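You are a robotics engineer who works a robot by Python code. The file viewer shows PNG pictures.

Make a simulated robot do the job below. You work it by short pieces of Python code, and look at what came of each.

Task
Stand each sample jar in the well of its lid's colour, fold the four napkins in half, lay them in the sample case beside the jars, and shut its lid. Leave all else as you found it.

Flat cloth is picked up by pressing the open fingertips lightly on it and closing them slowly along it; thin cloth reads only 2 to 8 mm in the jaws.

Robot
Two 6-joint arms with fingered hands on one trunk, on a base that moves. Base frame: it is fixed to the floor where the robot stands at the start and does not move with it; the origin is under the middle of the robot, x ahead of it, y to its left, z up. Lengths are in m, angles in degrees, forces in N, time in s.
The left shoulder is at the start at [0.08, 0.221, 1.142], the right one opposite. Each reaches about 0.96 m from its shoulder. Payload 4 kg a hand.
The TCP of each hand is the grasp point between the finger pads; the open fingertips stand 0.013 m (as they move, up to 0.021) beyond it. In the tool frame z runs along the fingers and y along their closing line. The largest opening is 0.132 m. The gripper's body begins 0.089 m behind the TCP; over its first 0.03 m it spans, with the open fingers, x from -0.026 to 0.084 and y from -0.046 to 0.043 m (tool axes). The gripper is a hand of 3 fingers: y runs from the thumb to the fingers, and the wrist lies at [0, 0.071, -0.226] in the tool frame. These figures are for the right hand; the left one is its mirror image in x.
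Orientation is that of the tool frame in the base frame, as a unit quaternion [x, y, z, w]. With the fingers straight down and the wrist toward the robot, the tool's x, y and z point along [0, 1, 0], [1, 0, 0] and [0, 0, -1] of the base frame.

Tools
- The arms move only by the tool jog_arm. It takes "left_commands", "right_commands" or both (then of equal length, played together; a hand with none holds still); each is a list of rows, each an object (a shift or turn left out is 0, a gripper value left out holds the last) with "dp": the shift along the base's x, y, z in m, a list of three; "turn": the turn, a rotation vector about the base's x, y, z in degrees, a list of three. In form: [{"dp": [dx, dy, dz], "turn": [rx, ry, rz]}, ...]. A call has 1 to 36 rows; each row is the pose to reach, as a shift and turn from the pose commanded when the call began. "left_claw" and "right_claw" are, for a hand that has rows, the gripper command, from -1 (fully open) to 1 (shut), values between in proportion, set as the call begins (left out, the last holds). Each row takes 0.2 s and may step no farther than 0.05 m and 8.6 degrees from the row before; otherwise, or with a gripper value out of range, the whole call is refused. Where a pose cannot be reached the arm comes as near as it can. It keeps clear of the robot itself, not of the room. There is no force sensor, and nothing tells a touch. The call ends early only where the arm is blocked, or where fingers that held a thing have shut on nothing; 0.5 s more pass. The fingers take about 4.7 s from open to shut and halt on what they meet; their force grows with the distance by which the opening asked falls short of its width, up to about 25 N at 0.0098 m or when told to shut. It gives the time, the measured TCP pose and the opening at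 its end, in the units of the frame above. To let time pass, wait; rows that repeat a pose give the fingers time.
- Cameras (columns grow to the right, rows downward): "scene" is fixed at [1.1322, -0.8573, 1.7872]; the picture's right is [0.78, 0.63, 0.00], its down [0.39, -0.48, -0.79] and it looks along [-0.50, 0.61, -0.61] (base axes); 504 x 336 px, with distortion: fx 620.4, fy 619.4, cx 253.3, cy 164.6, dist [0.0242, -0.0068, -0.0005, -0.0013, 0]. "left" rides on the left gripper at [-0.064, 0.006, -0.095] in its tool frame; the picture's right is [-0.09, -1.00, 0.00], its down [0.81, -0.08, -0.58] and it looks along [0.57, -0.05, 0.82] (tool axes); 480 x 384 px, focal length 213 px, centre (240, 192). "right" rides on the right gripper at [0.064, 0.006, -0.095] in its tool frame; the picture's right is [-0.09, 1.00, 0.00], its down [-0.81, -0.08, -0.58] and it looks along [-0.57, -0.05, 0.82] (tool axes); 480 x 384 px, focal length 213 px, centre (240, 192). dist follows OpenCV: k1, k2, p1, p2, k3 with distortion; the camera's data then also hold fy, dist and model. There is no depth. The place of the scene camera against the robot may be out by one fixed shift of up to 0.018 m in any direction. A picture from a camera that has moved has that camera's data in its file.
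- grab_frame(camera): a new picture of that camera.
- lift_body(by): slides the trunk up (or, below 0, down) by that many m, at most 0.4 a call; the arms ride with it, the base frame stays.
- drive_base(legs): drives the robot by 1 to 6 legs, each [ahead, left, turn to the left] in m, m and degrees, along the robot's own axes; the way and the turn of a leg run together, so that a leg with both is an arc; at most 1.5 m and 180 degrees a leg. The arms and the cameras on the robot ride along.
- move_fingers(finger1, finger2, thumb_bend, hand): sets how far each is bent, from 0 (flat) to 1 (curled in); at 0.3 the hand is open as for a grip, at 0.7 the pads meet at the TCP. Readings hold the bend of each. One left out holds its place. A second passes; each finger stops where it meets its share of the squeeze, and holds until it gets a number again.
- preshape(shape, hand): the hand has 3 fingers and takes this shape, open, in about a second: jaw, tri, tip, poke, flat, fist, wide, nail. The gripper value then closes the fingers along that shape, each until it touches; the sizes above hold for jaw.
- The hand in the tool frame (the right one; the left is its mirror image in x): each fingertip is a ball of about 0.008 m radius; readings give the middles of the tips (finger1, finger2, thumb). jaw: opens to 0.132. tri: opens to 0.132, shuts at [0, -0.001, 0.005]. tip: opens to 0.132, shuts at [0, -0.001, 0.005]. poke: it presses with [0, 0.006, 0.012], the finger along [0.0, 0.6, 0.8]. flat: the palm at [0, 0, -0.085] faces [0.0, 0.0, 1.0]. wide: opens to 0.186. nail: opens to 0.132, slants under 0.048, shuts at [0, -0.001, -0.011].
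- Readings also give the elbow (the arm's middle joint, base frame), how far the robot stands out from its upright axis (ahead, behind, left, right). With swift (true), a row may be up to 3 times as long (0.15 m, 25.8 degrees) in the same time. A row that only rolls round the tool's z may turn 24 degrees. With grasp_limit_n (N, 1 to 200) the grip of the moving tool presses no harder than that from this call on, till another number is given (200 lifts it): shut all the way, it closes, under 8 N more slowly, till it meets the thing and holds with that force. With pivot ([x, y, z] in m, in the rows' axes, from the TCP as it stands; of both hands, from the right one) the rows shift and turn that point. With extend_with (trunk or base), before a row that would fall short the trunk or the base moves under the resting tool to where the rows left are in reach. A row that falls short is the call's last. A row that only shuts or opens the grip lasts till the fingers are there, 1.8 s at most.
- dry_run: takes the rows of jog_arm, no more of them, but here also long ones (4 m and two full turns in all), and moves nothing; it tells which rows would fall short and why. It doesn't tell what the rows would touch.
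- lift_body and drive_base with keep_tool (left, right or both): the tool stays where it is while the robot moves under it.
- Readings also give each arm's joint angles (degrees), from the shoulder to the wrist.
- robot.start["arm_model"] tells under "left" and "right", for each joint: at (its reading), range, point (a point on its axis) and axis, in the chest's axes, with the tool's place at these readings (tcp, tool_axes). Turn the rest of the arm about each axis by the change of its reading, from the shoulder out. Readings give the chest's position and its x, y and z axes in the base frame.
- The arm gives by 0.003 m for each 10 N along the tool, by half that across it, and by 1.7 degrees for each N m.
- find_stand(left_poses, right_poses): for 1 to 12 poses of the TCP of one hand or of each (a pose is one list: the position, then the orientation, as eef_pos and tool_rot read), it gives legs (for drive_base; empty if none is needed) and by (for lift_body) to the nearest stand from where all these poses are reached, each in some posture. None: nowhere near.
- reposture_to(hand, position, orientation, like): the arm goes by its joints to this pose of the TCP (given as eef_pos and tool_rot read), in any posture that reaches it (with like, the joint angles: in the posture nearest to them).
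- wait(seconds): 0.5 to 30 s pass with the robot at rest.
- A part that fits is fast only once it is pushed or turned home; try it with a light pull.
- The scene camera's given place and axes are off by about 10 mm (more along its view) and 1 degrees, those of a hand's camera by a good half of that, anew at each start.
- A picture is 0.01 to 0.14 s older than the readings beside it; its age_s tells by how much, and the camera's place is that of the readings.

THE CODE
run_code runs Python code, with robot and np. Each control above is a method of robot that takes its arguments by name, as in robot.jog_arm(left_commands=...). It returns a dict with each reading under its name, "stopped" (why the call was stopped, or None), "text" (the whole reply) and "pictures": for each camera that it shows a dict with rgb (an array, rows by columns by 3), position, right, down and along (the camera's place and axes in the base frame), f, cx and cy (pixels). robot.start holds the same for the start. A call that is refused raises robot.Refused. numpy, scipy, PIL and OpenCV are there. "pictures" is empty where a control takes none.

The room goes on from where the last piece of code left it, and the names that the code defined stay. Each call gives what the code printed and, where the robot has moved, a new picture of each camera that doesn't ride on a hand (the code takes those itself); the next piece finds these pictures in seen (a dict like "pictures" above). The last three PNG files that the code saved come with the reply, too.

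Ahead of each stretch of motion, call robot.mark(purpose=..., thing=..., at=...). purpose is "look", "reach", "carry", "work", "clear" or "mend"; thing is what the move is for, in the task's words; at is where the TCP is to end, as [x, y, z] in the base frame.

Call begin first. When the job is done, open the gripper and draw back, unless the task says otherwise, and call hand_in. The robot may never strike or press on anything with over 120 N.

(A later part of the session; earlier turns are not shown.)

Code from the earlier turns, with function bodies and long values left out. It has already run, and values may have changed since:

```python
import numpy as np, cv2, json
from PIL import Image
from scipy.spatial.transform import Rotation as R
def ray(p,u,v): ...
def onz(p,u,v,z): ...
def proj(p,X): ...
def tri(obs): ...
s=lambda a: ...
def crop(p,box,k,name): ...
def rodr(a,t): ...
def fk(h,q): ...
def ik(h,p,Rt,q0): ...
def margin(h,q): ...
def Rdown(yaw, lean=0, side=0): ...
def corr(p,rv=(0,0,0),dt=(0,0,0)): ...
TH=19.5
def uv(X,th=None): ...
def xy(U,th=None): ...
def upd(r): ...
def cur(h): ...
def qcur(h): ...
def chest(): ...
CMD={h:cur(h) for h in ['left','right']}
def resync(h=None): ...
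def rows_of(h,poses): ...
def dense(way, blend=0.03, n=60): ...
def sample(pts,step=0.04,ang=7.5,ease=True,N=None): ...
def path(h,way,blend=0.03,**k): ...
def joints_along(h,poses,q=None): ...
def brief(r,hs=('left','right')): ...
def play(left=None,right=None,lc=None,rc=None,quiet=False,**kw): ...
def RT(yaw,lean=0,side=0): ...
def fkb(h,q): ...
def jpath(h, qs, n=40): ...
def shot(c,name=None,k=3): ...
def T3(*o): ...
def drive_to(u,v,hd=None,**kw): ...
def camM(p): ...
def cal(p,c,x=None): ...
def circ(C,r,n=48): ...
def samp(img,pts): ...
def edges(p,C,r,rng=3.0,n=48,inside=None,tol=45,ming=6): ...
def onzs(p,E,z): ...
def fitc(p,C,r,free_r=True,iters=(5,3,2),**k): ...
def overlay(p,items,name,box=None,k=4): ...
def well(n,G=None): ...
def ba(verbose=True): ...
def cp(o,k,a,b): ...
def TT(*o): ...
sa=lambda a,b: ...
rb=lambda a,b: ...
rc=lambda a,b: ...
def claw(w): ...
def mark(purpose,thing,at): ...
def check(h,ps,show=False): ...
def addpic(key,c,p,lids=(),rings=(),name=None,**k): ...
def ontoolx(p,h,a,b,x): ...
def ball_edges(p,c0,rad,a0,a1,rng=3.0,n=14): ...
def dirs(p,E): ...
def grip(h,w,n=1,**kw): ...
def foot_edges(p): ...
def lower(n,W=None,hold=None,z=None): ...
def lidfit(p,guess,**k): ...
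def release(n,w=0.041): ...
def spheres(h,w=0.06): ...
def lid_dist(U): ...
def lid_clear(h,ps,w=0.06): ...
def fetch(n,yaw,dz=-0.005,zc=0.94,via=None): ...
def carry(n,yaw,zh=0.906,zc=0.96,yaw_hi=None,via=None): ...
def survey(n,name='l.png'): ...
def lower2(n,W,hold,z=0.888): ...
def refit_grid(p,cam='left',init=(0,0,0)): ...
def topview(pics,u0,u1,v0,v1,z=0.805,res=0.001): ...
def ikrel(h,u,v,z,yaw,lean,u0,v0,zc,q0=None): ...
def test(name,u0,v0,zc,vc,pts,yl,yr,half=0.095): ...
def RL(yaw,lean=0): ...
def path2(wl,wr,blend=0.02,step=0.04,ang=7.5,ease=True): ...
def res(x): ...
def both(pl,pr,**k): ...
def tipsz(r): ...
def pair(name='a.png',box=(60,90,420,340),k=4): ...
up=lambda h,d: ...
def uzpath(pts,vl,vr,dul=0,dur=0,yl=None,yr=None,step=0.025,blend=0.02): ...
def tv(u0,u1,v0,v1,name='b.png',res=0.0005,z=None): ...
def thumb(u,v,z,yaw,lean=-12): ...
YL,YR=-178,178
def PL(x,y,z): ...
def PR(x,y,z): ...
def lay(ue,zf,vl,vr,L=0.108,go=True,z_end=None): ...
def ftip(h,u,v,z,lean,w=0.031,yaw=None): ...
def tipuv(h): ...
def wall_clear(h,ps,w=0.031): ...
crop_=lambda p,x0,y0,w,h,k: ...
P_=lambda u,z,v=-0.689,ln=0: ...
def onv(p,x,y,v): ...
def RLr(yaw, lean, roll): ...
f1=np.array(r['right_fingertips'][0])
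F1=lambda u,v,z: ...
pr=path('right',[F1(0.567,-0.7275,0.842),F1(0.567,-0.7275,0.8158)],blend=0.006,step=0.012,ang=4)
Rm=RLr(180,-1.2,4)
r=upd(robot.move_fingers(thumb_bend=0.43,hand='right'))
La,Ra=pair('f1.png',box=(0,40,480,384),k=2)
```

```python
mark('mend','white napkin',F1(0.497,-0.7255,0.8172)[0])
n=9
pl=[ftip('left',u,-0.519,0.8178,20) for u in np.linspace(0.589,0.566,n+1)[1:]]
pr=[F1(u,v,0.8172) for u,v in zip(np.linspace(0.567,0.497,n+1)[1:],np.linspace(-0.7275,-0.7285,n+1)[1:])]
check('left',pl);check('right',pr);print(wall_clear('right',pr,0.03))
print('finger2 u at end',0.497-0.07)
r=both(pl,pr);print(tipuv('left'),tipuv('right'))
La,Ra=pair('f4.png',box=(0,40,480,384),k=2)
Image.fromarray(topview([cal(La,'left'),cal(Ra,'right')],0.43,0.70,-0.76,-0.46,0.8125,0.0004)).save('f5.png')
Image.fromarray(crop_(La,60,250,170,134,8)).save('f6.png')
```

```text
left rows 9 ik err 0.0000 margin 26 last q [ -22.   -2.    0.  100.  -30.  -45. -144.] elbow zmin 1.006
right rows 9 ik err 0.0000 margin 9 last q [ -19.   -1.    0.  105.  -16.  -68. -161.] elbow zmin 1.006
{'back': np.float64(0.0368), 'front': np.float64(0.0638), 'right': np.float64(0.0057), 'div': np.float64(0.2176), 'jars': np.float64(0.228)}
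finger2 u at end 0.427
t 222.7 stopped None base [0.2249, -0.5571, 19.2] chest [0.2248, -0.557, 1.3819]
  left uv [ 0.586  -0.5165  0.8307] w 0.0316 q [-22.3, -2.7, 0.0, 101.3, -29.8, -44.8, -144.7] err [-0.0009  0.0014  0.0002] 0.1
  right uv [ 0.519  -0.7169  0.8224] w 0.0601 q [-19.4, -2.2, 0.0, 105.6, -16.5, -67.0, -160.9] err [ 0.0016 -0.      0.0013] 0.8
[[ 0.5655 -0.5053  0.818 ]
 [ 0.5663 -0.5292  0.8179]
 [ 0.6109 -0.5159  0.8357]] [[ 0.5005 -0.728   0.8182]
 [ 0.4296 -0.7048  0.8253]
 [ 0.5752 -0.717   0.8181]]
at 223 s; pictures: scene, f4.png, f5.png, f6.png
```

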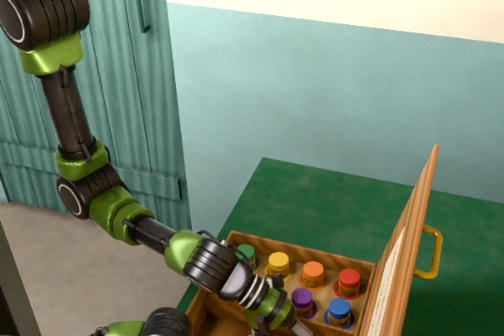

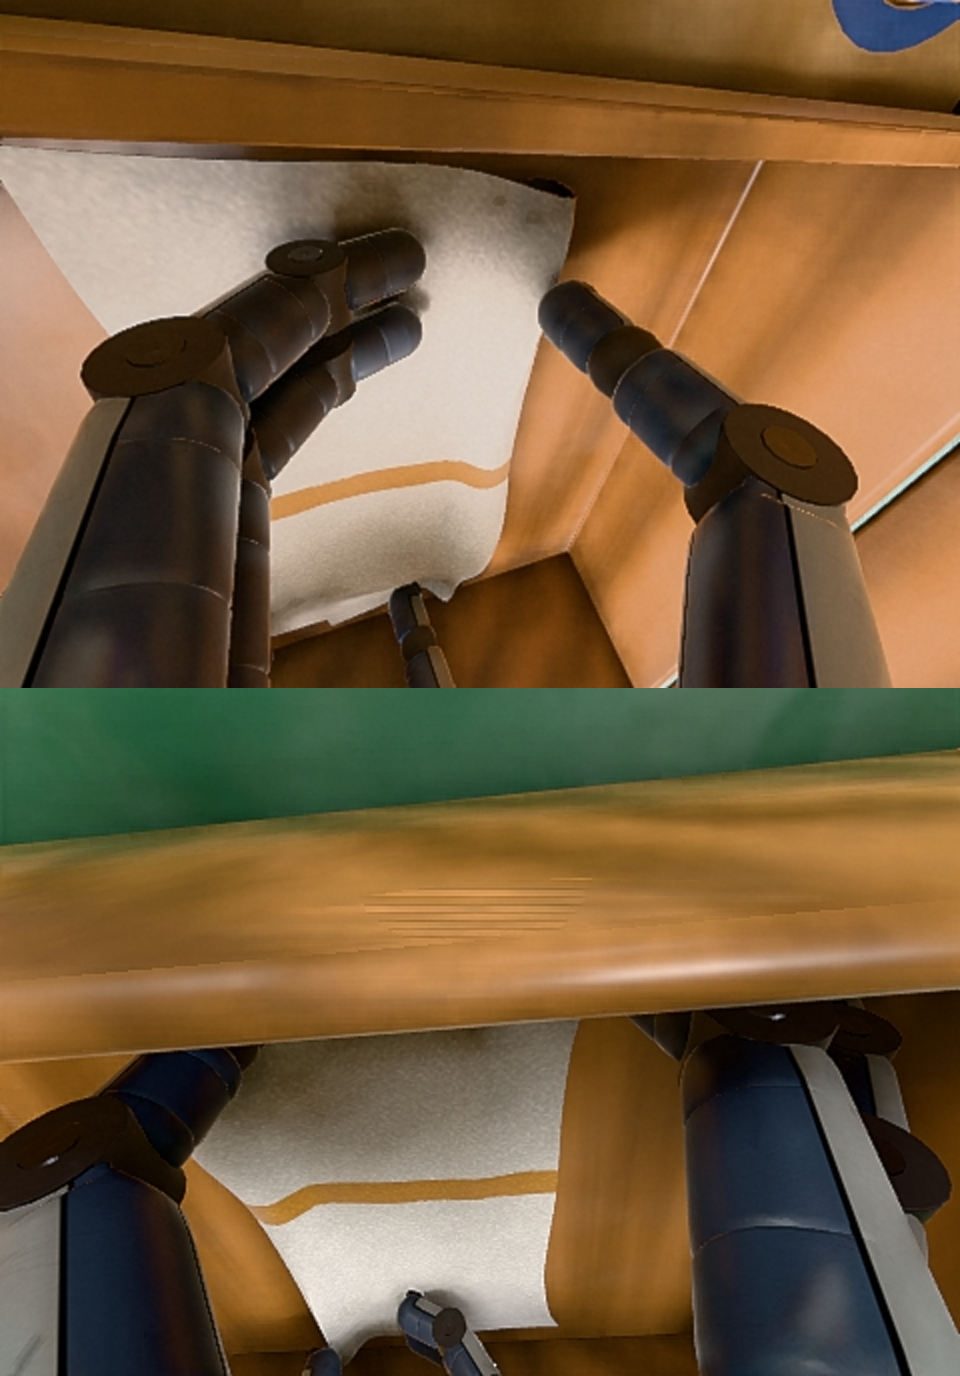

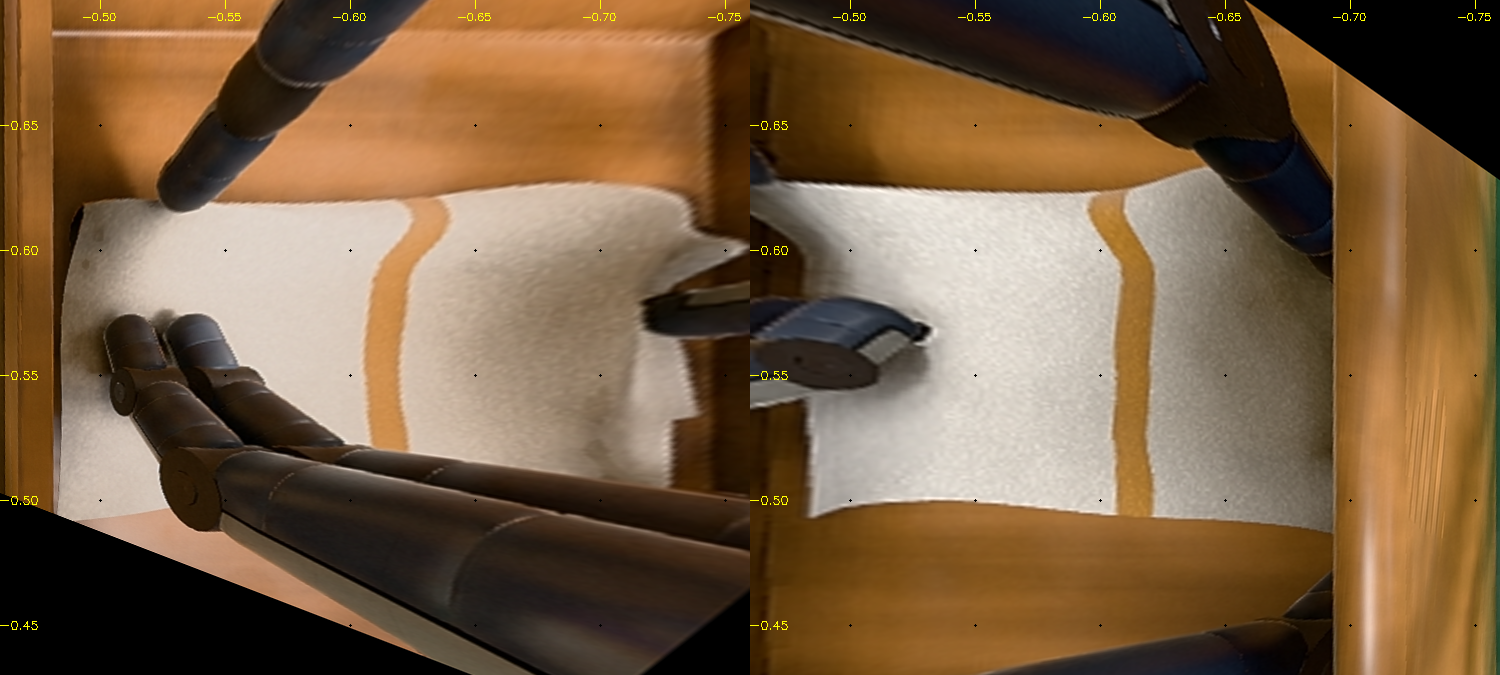

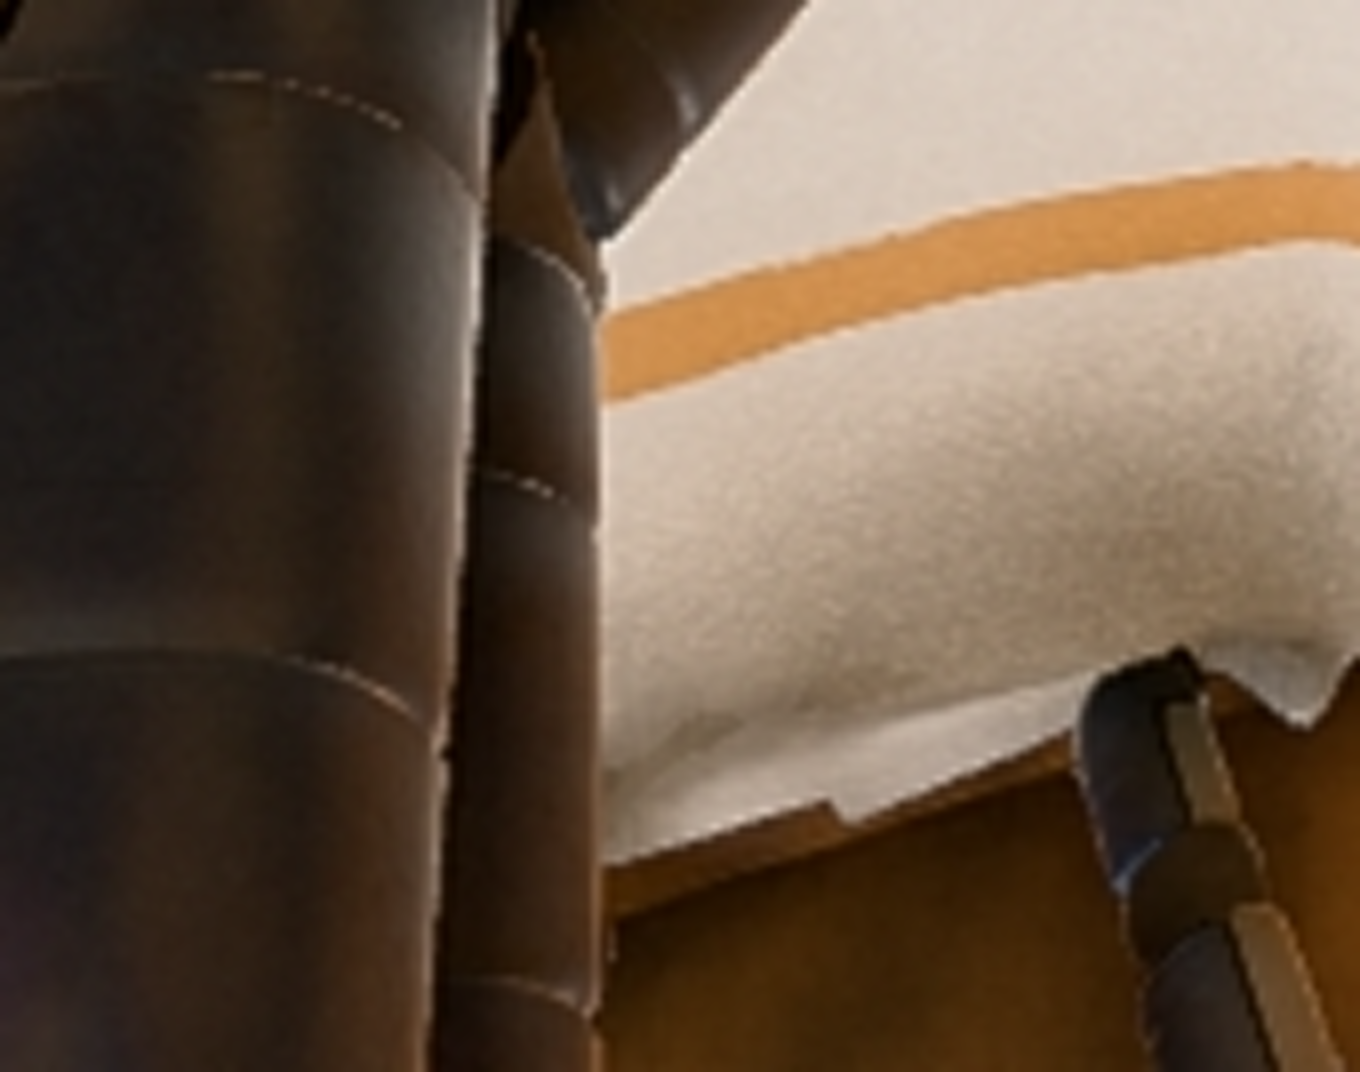

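```python
mark('mend','white napkin',xy([0.603,-0.693,0.862]))
wl=[ftip('left',0.568,-0.519,0.835,17),(xy([0.603,-0.517,0.862]),RL(YL,0))]
wr=[F1(0.50,-0.726,0.842),(xy([0.603,-0.693,0.862]),RL(YR,0))]
pl,pr=path2(wl,wr,blend=0.012,step=0.015,ang=4)
check('left',pl);check('right',pr);print(wall_clear('right',pr,0.05),wall_clear('left',pl,0.034))
r=both(pl,pr,lc=claw(0.032),rc=claw(0.032));tipsz(r)
La,Ra=pair('f7.png',box=(0,40,480,384),k=2)
Image.fromarray(topview([cal(La,'left'),cal(Ra,'right')],0.43,0.70,-0.76,-0.46,0.8125,0.0004)).save('f8.png')
Image.fromarray(np.concatenate([crop_(La,140,240,150,110,9),crop_(Ra,190,240,150,110,9)],0)).save('f9.png')
```

```text
left rows 9 ik err 0.0000 margin 12 last q [ -18.   12.    0.   95.  -14.  -69. -160.] elbow zmin 1.006
right rows 9 ik err 0.0000 margin 10 last q [ -17.   11.    0.   96.  -13.  -69. -161.] elbow zmin 1.006
{'back': np.float64(0.0253), 'front': np.float64(0.0575), 'right': np.float64(0.0057), 'div': np.float64(0.2037), 'jars': np.float64(0.2153)} {'back': np.float64(0.0285), 'front': np.float64(0.0717), 'right': np.float64(0.1964), 'div': np.float64(0.0217), 'jars': np.float64(0.009)}
t 224.8 stopped None base [0.2249, -0.5571, 19.2] chest [0.2264, -0.5566, 1.382]
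  left uv [ 0.6031 -0.5157  0.8618] w 0.0322 q [-17.9, 11.0, 0.0, 96.7, -13.6, -69.6, -159.7] err [-0.0003  0.0013 -0.0002] 0.3
  right uv [ 0.6027 -0.693   0.8613] w 0.0322 q [-17.3, 11.0, 0.0, 96.6, -13.1, -69.7, -160.6] err [-0.0002 -0.0001 -0.0007] 0.3
   left cmd z 0.8620 meas z 0.8618 w 0.0322 bend [0.61, 0.6, 0.6] tips [[-0.0123, 0.0244, 0.0055], [0.0122, 0.0242, 0.0053], [0.0002, -0.0251, 0.0038]]
   right cmd z 0.8620 meas z 0.8613 w 0.0322 bend [0.6, 0.6, 0.61] tips [[0.0127, 0.0239, 0.0056], [-0.0119, 0.0239, 0.0046], [-0.0004, -0.0254, 0.004]]
at 225 s; pictures: scene, f7.png, f8.png, f9.png
```

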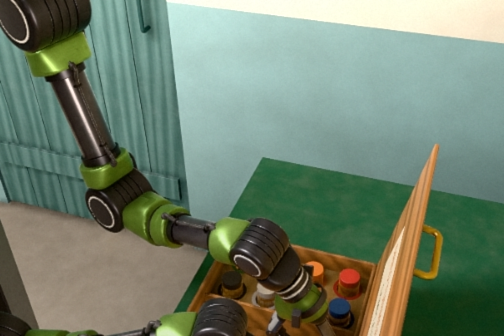

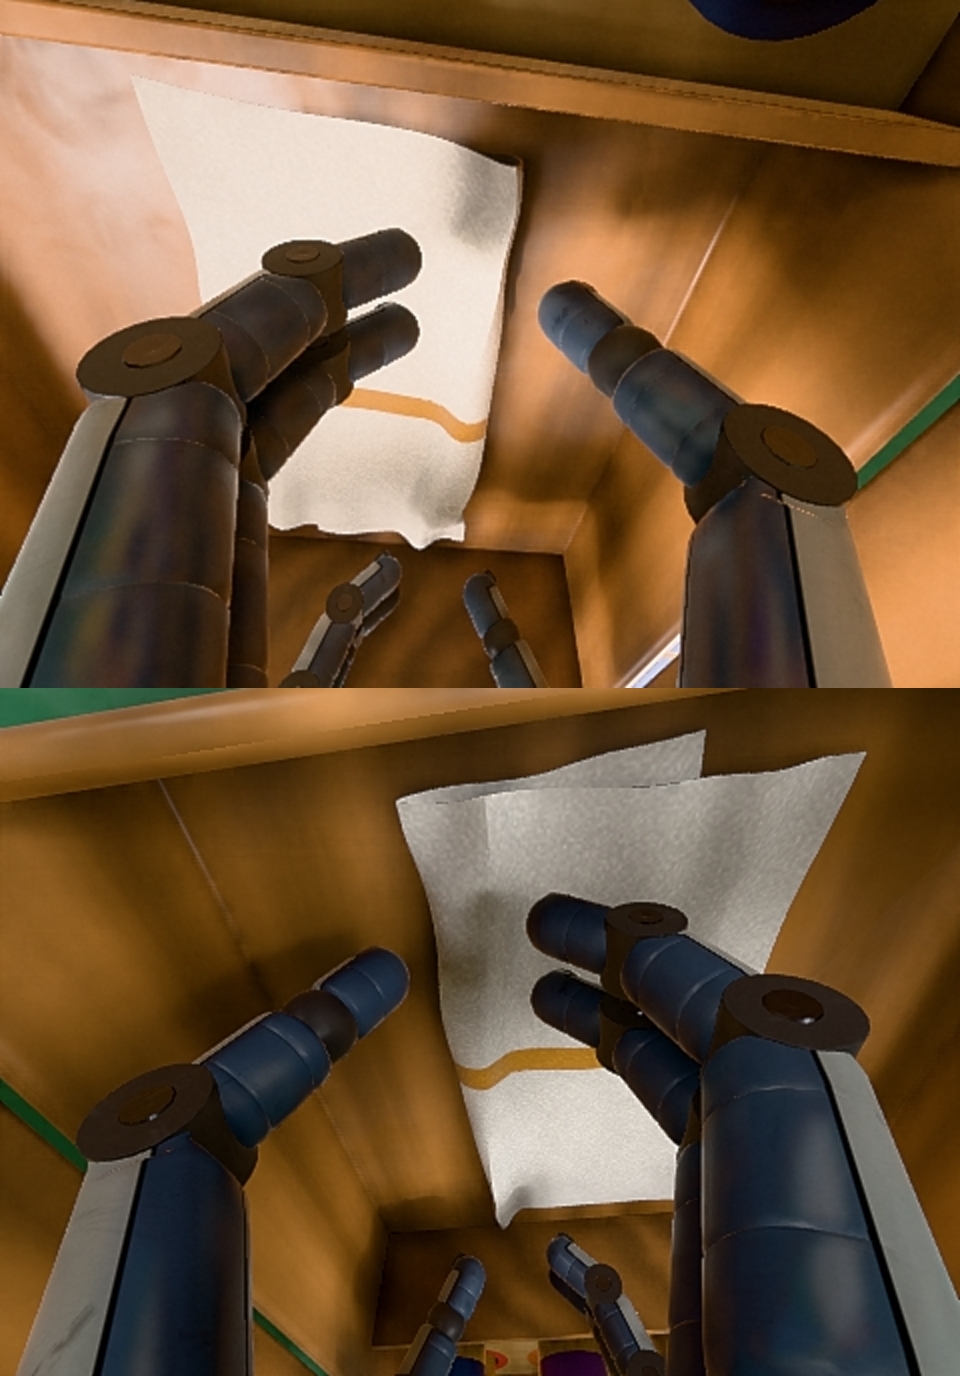

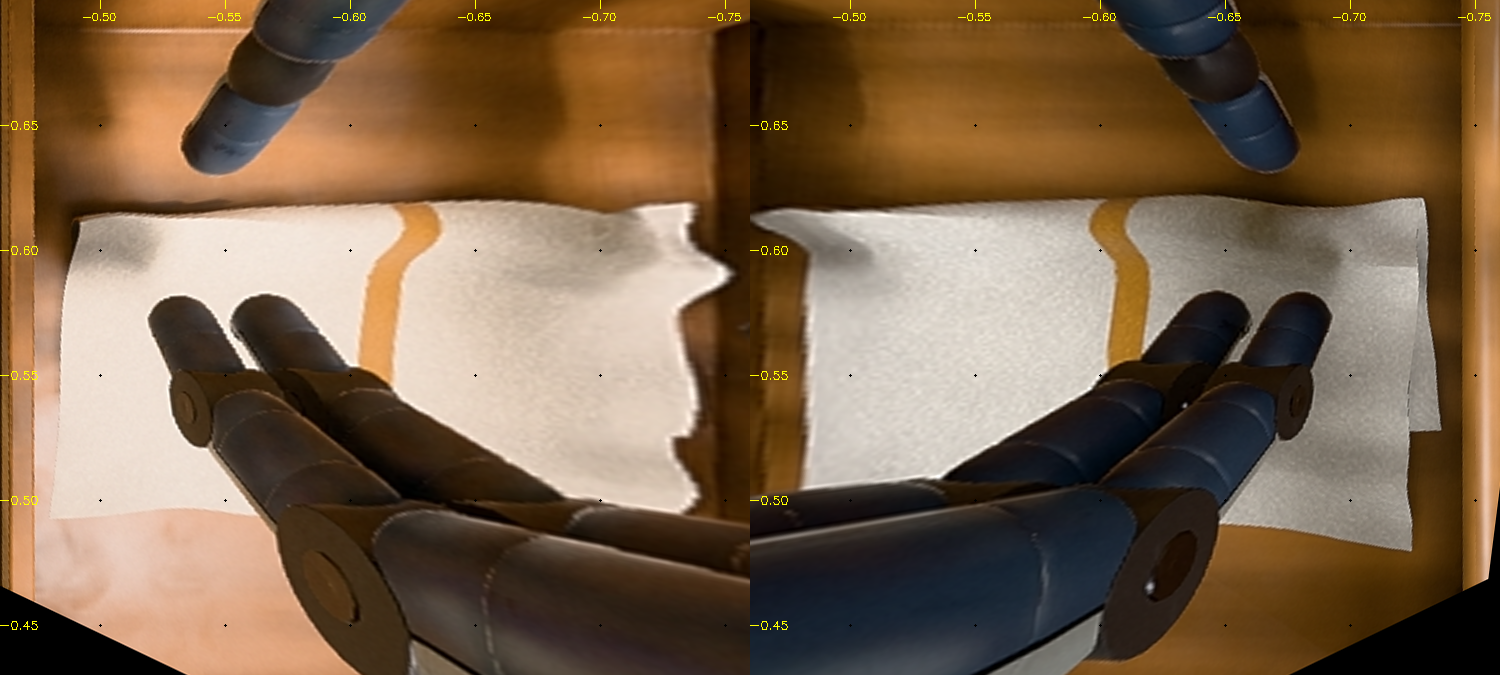

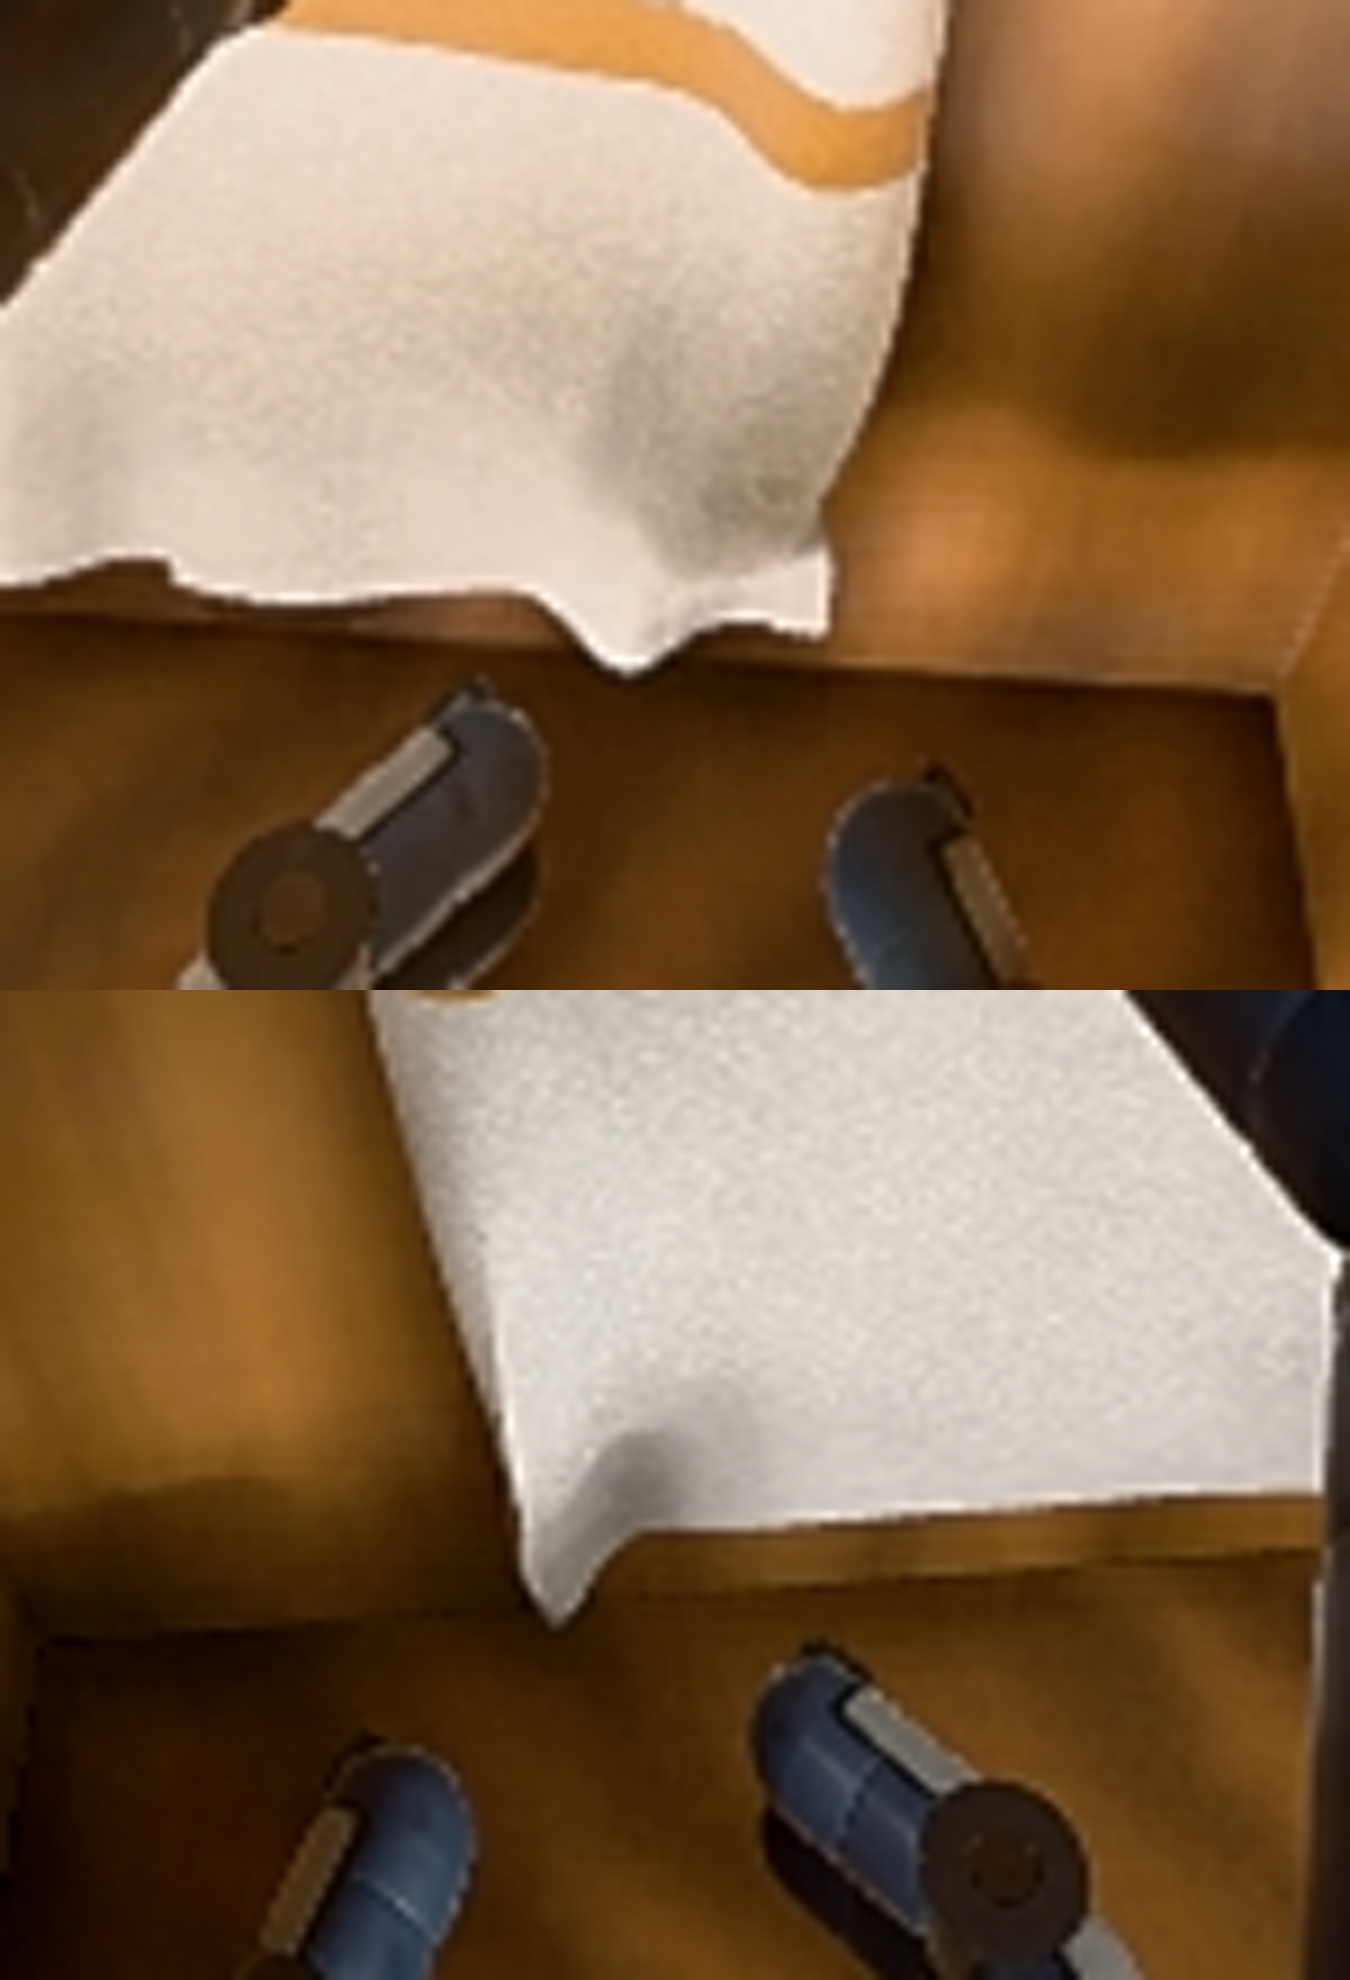

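```python
mark('mend','white napkin',xy([0.597,-0.698,0.8245]))
wl=[(xy([0.606,-0.513,0.845]),RL(YL,-2)),(xy([0.607,-0.512,0.8255]),RL(YL,-3))]
wr=[(xy([0.599,-0.697,0.845]),RL(YR,-3)),(xy([0.598,-0.698,0.8245]),RL(YR,-4))]
pl,pr=path2(wl,wr,blend=0.01,step=0.015,ang=4)
check('left',pl);check('right',pr);print(wall_clear('right',pr,0.033),wall_clear('left',pl,0.033))
r=both(pl,pr);print(tipuv('left'),tipuv('right'))
La,Ra=pair('g1.png',box=(0,40,480,384),k=2)
r=both([CMD['left']],[CMD['right']],lc=1,rc=1);tipsz(r);print(tipuv('left'),tipuv('right'))
La,Ra=pair('g2.png',box=(60,60,420,340),k=3)
```

```text
left rows 5 ik err 0.0000 margin 12 last q [ -17.   13.    0.   88.  -12.  -66. -160.] elbow zmin 1.023
right rows 5 ik err 0.0000 margin 11 last q [ -16.   12.    0.   90.  -11.  -67. -161.] elbow zmin 1.022
{'back': np.float64(0.023), 'front': np.float64(0.1435), 'right': np.float64(0.007), 'div': np.float64(0.2039), 'jars': np.float64(0.2154)} {'back': np.float64(0.0153), 'front': np.float64(0.1462), 'right': np.float64(0.2007), 'div': np.float64(0.024), 'jars': np.float64(0.0144)}
t 226.3 stopped None base [0.2249, -0.5571, 19.2] chest [0.2259, -0.5565, 1.3821]
  left uv [ 0.6072 -0.5106  0.8254] w 0.0322 q [-16.5, 12.3, 0.0, 89.3, -12.1, -66.1, -160.0] err [-0.0003  0.0014 -0.0001] 0.4
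  right uv [ 0.5976 -0.698   0.8246] w 0.0325 q [-16.3, 11.5, 0.0, 90.4, -11.7, -67.5, -161.0] err [-0.0004 -0.0002  0.0001] 0.2
[[ 0.5822 -0.4991  0.821 ]
 [ 0.5832 -0.5236  0.8213]
 [ 0.6321 -0.5099  0.8204]] [[ 0.573  -0.71    0.8207]
 [ 0.5738 -0.6854  0.8216]
 [ 0.6226 -0.6984  0.8189]]
t 230.2 stopped None base [0.2249, -0.5571, 19.2] chest [0.226, -0.5566, 1.382]
  left uv [ 0.6068 -0.5118  0.826 ] w 0.0 q [-16.7, 12.4, 0.0, 89.3, -12.2, -66.5, -159.9] err [-0.0003  0.0001  0.0005] 0.3
  right uv [ 0.5976 -0.6974  0.8244] w 0.0 q [-16.4, 11.6, 0.0, 90.3, -11.7, -67.6, -160.9] err [-0.0006  0.0004 -0.0001] 0.2
   left cmd z 0.8255 meas z 0.8260 w 0.0 bend [0.71, 0.7, 0.7] tips [[-0.0114, 0.0057, 0.0057], [0.0118, 0.0062, 0.0055], [-0.0002, -0.0064, 0.0047]]
   right cmd z 0.8245 meas z 0.8244 w 0.0 bend [0.7, 0.71, 0.7] tips [[0.0121, 0.0064, 0.006], [-0.0119, 0.0049, 0.0065], [-0.0006, -0.0074, 0.0045]]
[[ 0.6004 -0.5006  0.8206]
 [ 0.6007 -0.5238  0.8208]
 [ 0.6129 -0.5114  0.821 ]] [[ 0.5904 -0.7093  0.8189]
 [ 0.5926 -0.6853  0.8182]
 [ 0.6047 -0.697   0.8194]]
at 230 s; pictures: scene, g1.png, g2.png
```

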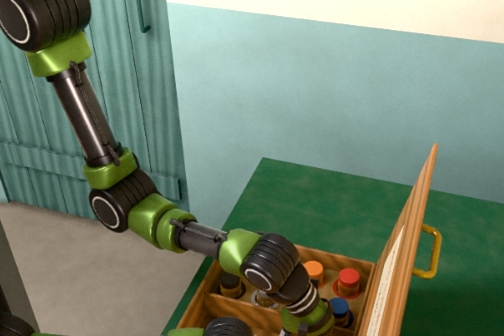

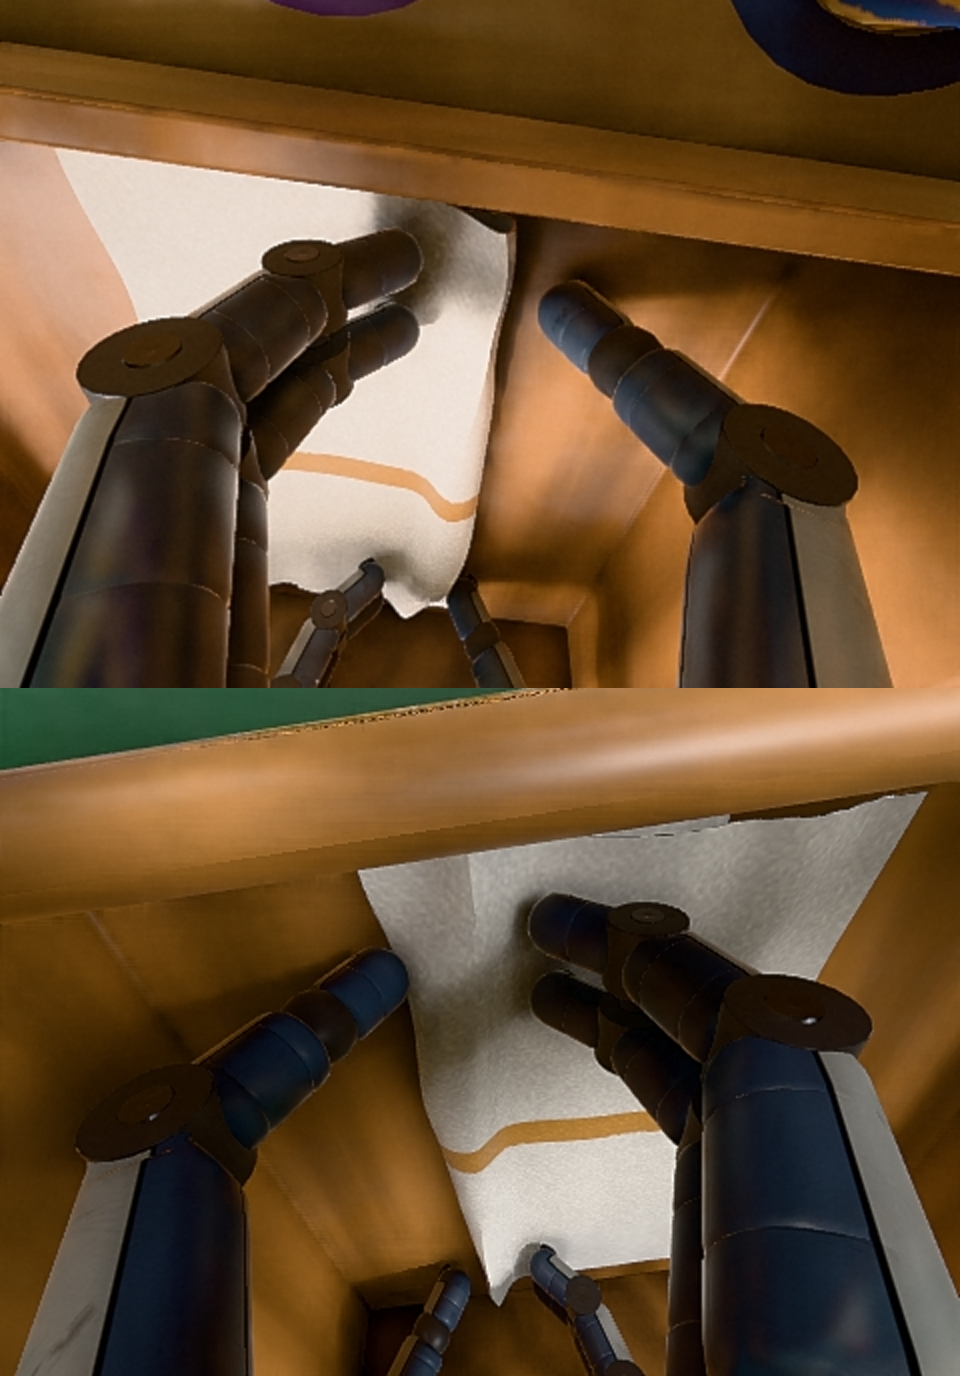

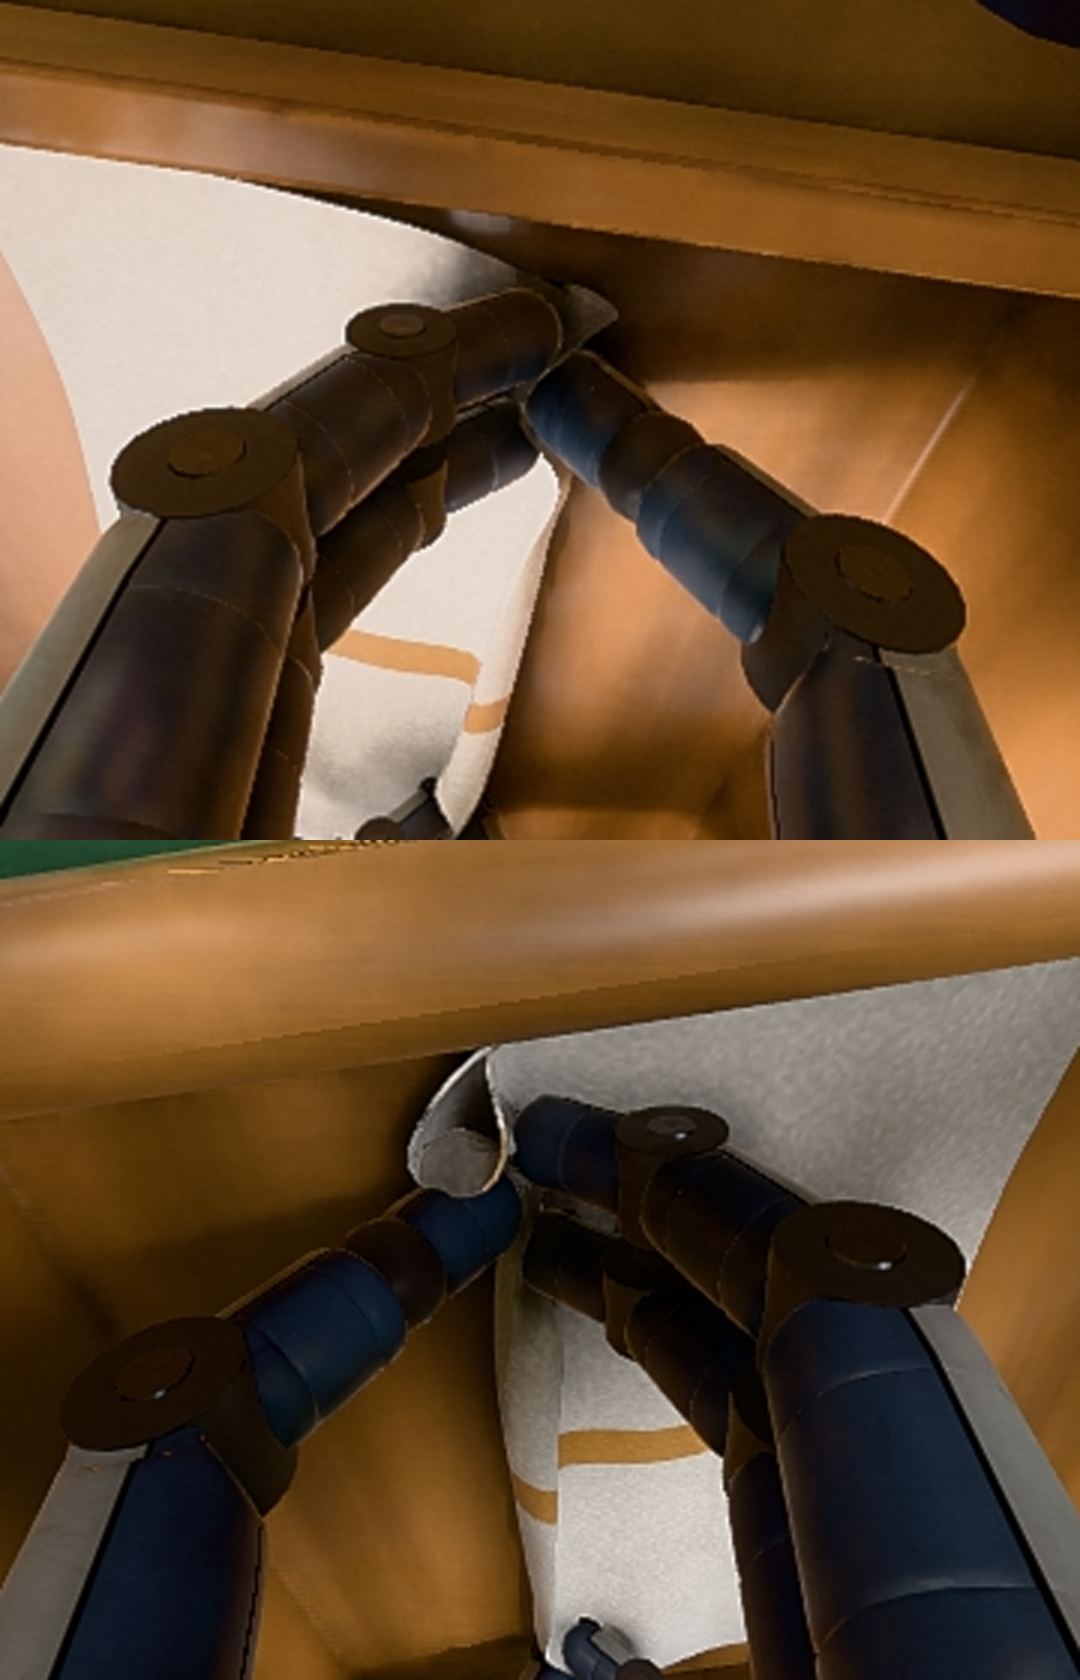

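```python
La,Ra=pair('g3.png',box=(0,0,480,384),k=2)
Image.fromarray(topview([cal(La,'left'),cal(Ra,'right')],0.43,0.70,-0.76,-0.46,0.8125,0.0004)).save('g4.png')
Image.fromarray(np.concatenate([crop_(La,120,260,150,110,9),crop_(Ra,190,260,150,110,9)],0)).save('g5.png')
```

```text
at 230 s; pictures: g3.png, g4.png, g5.png
```

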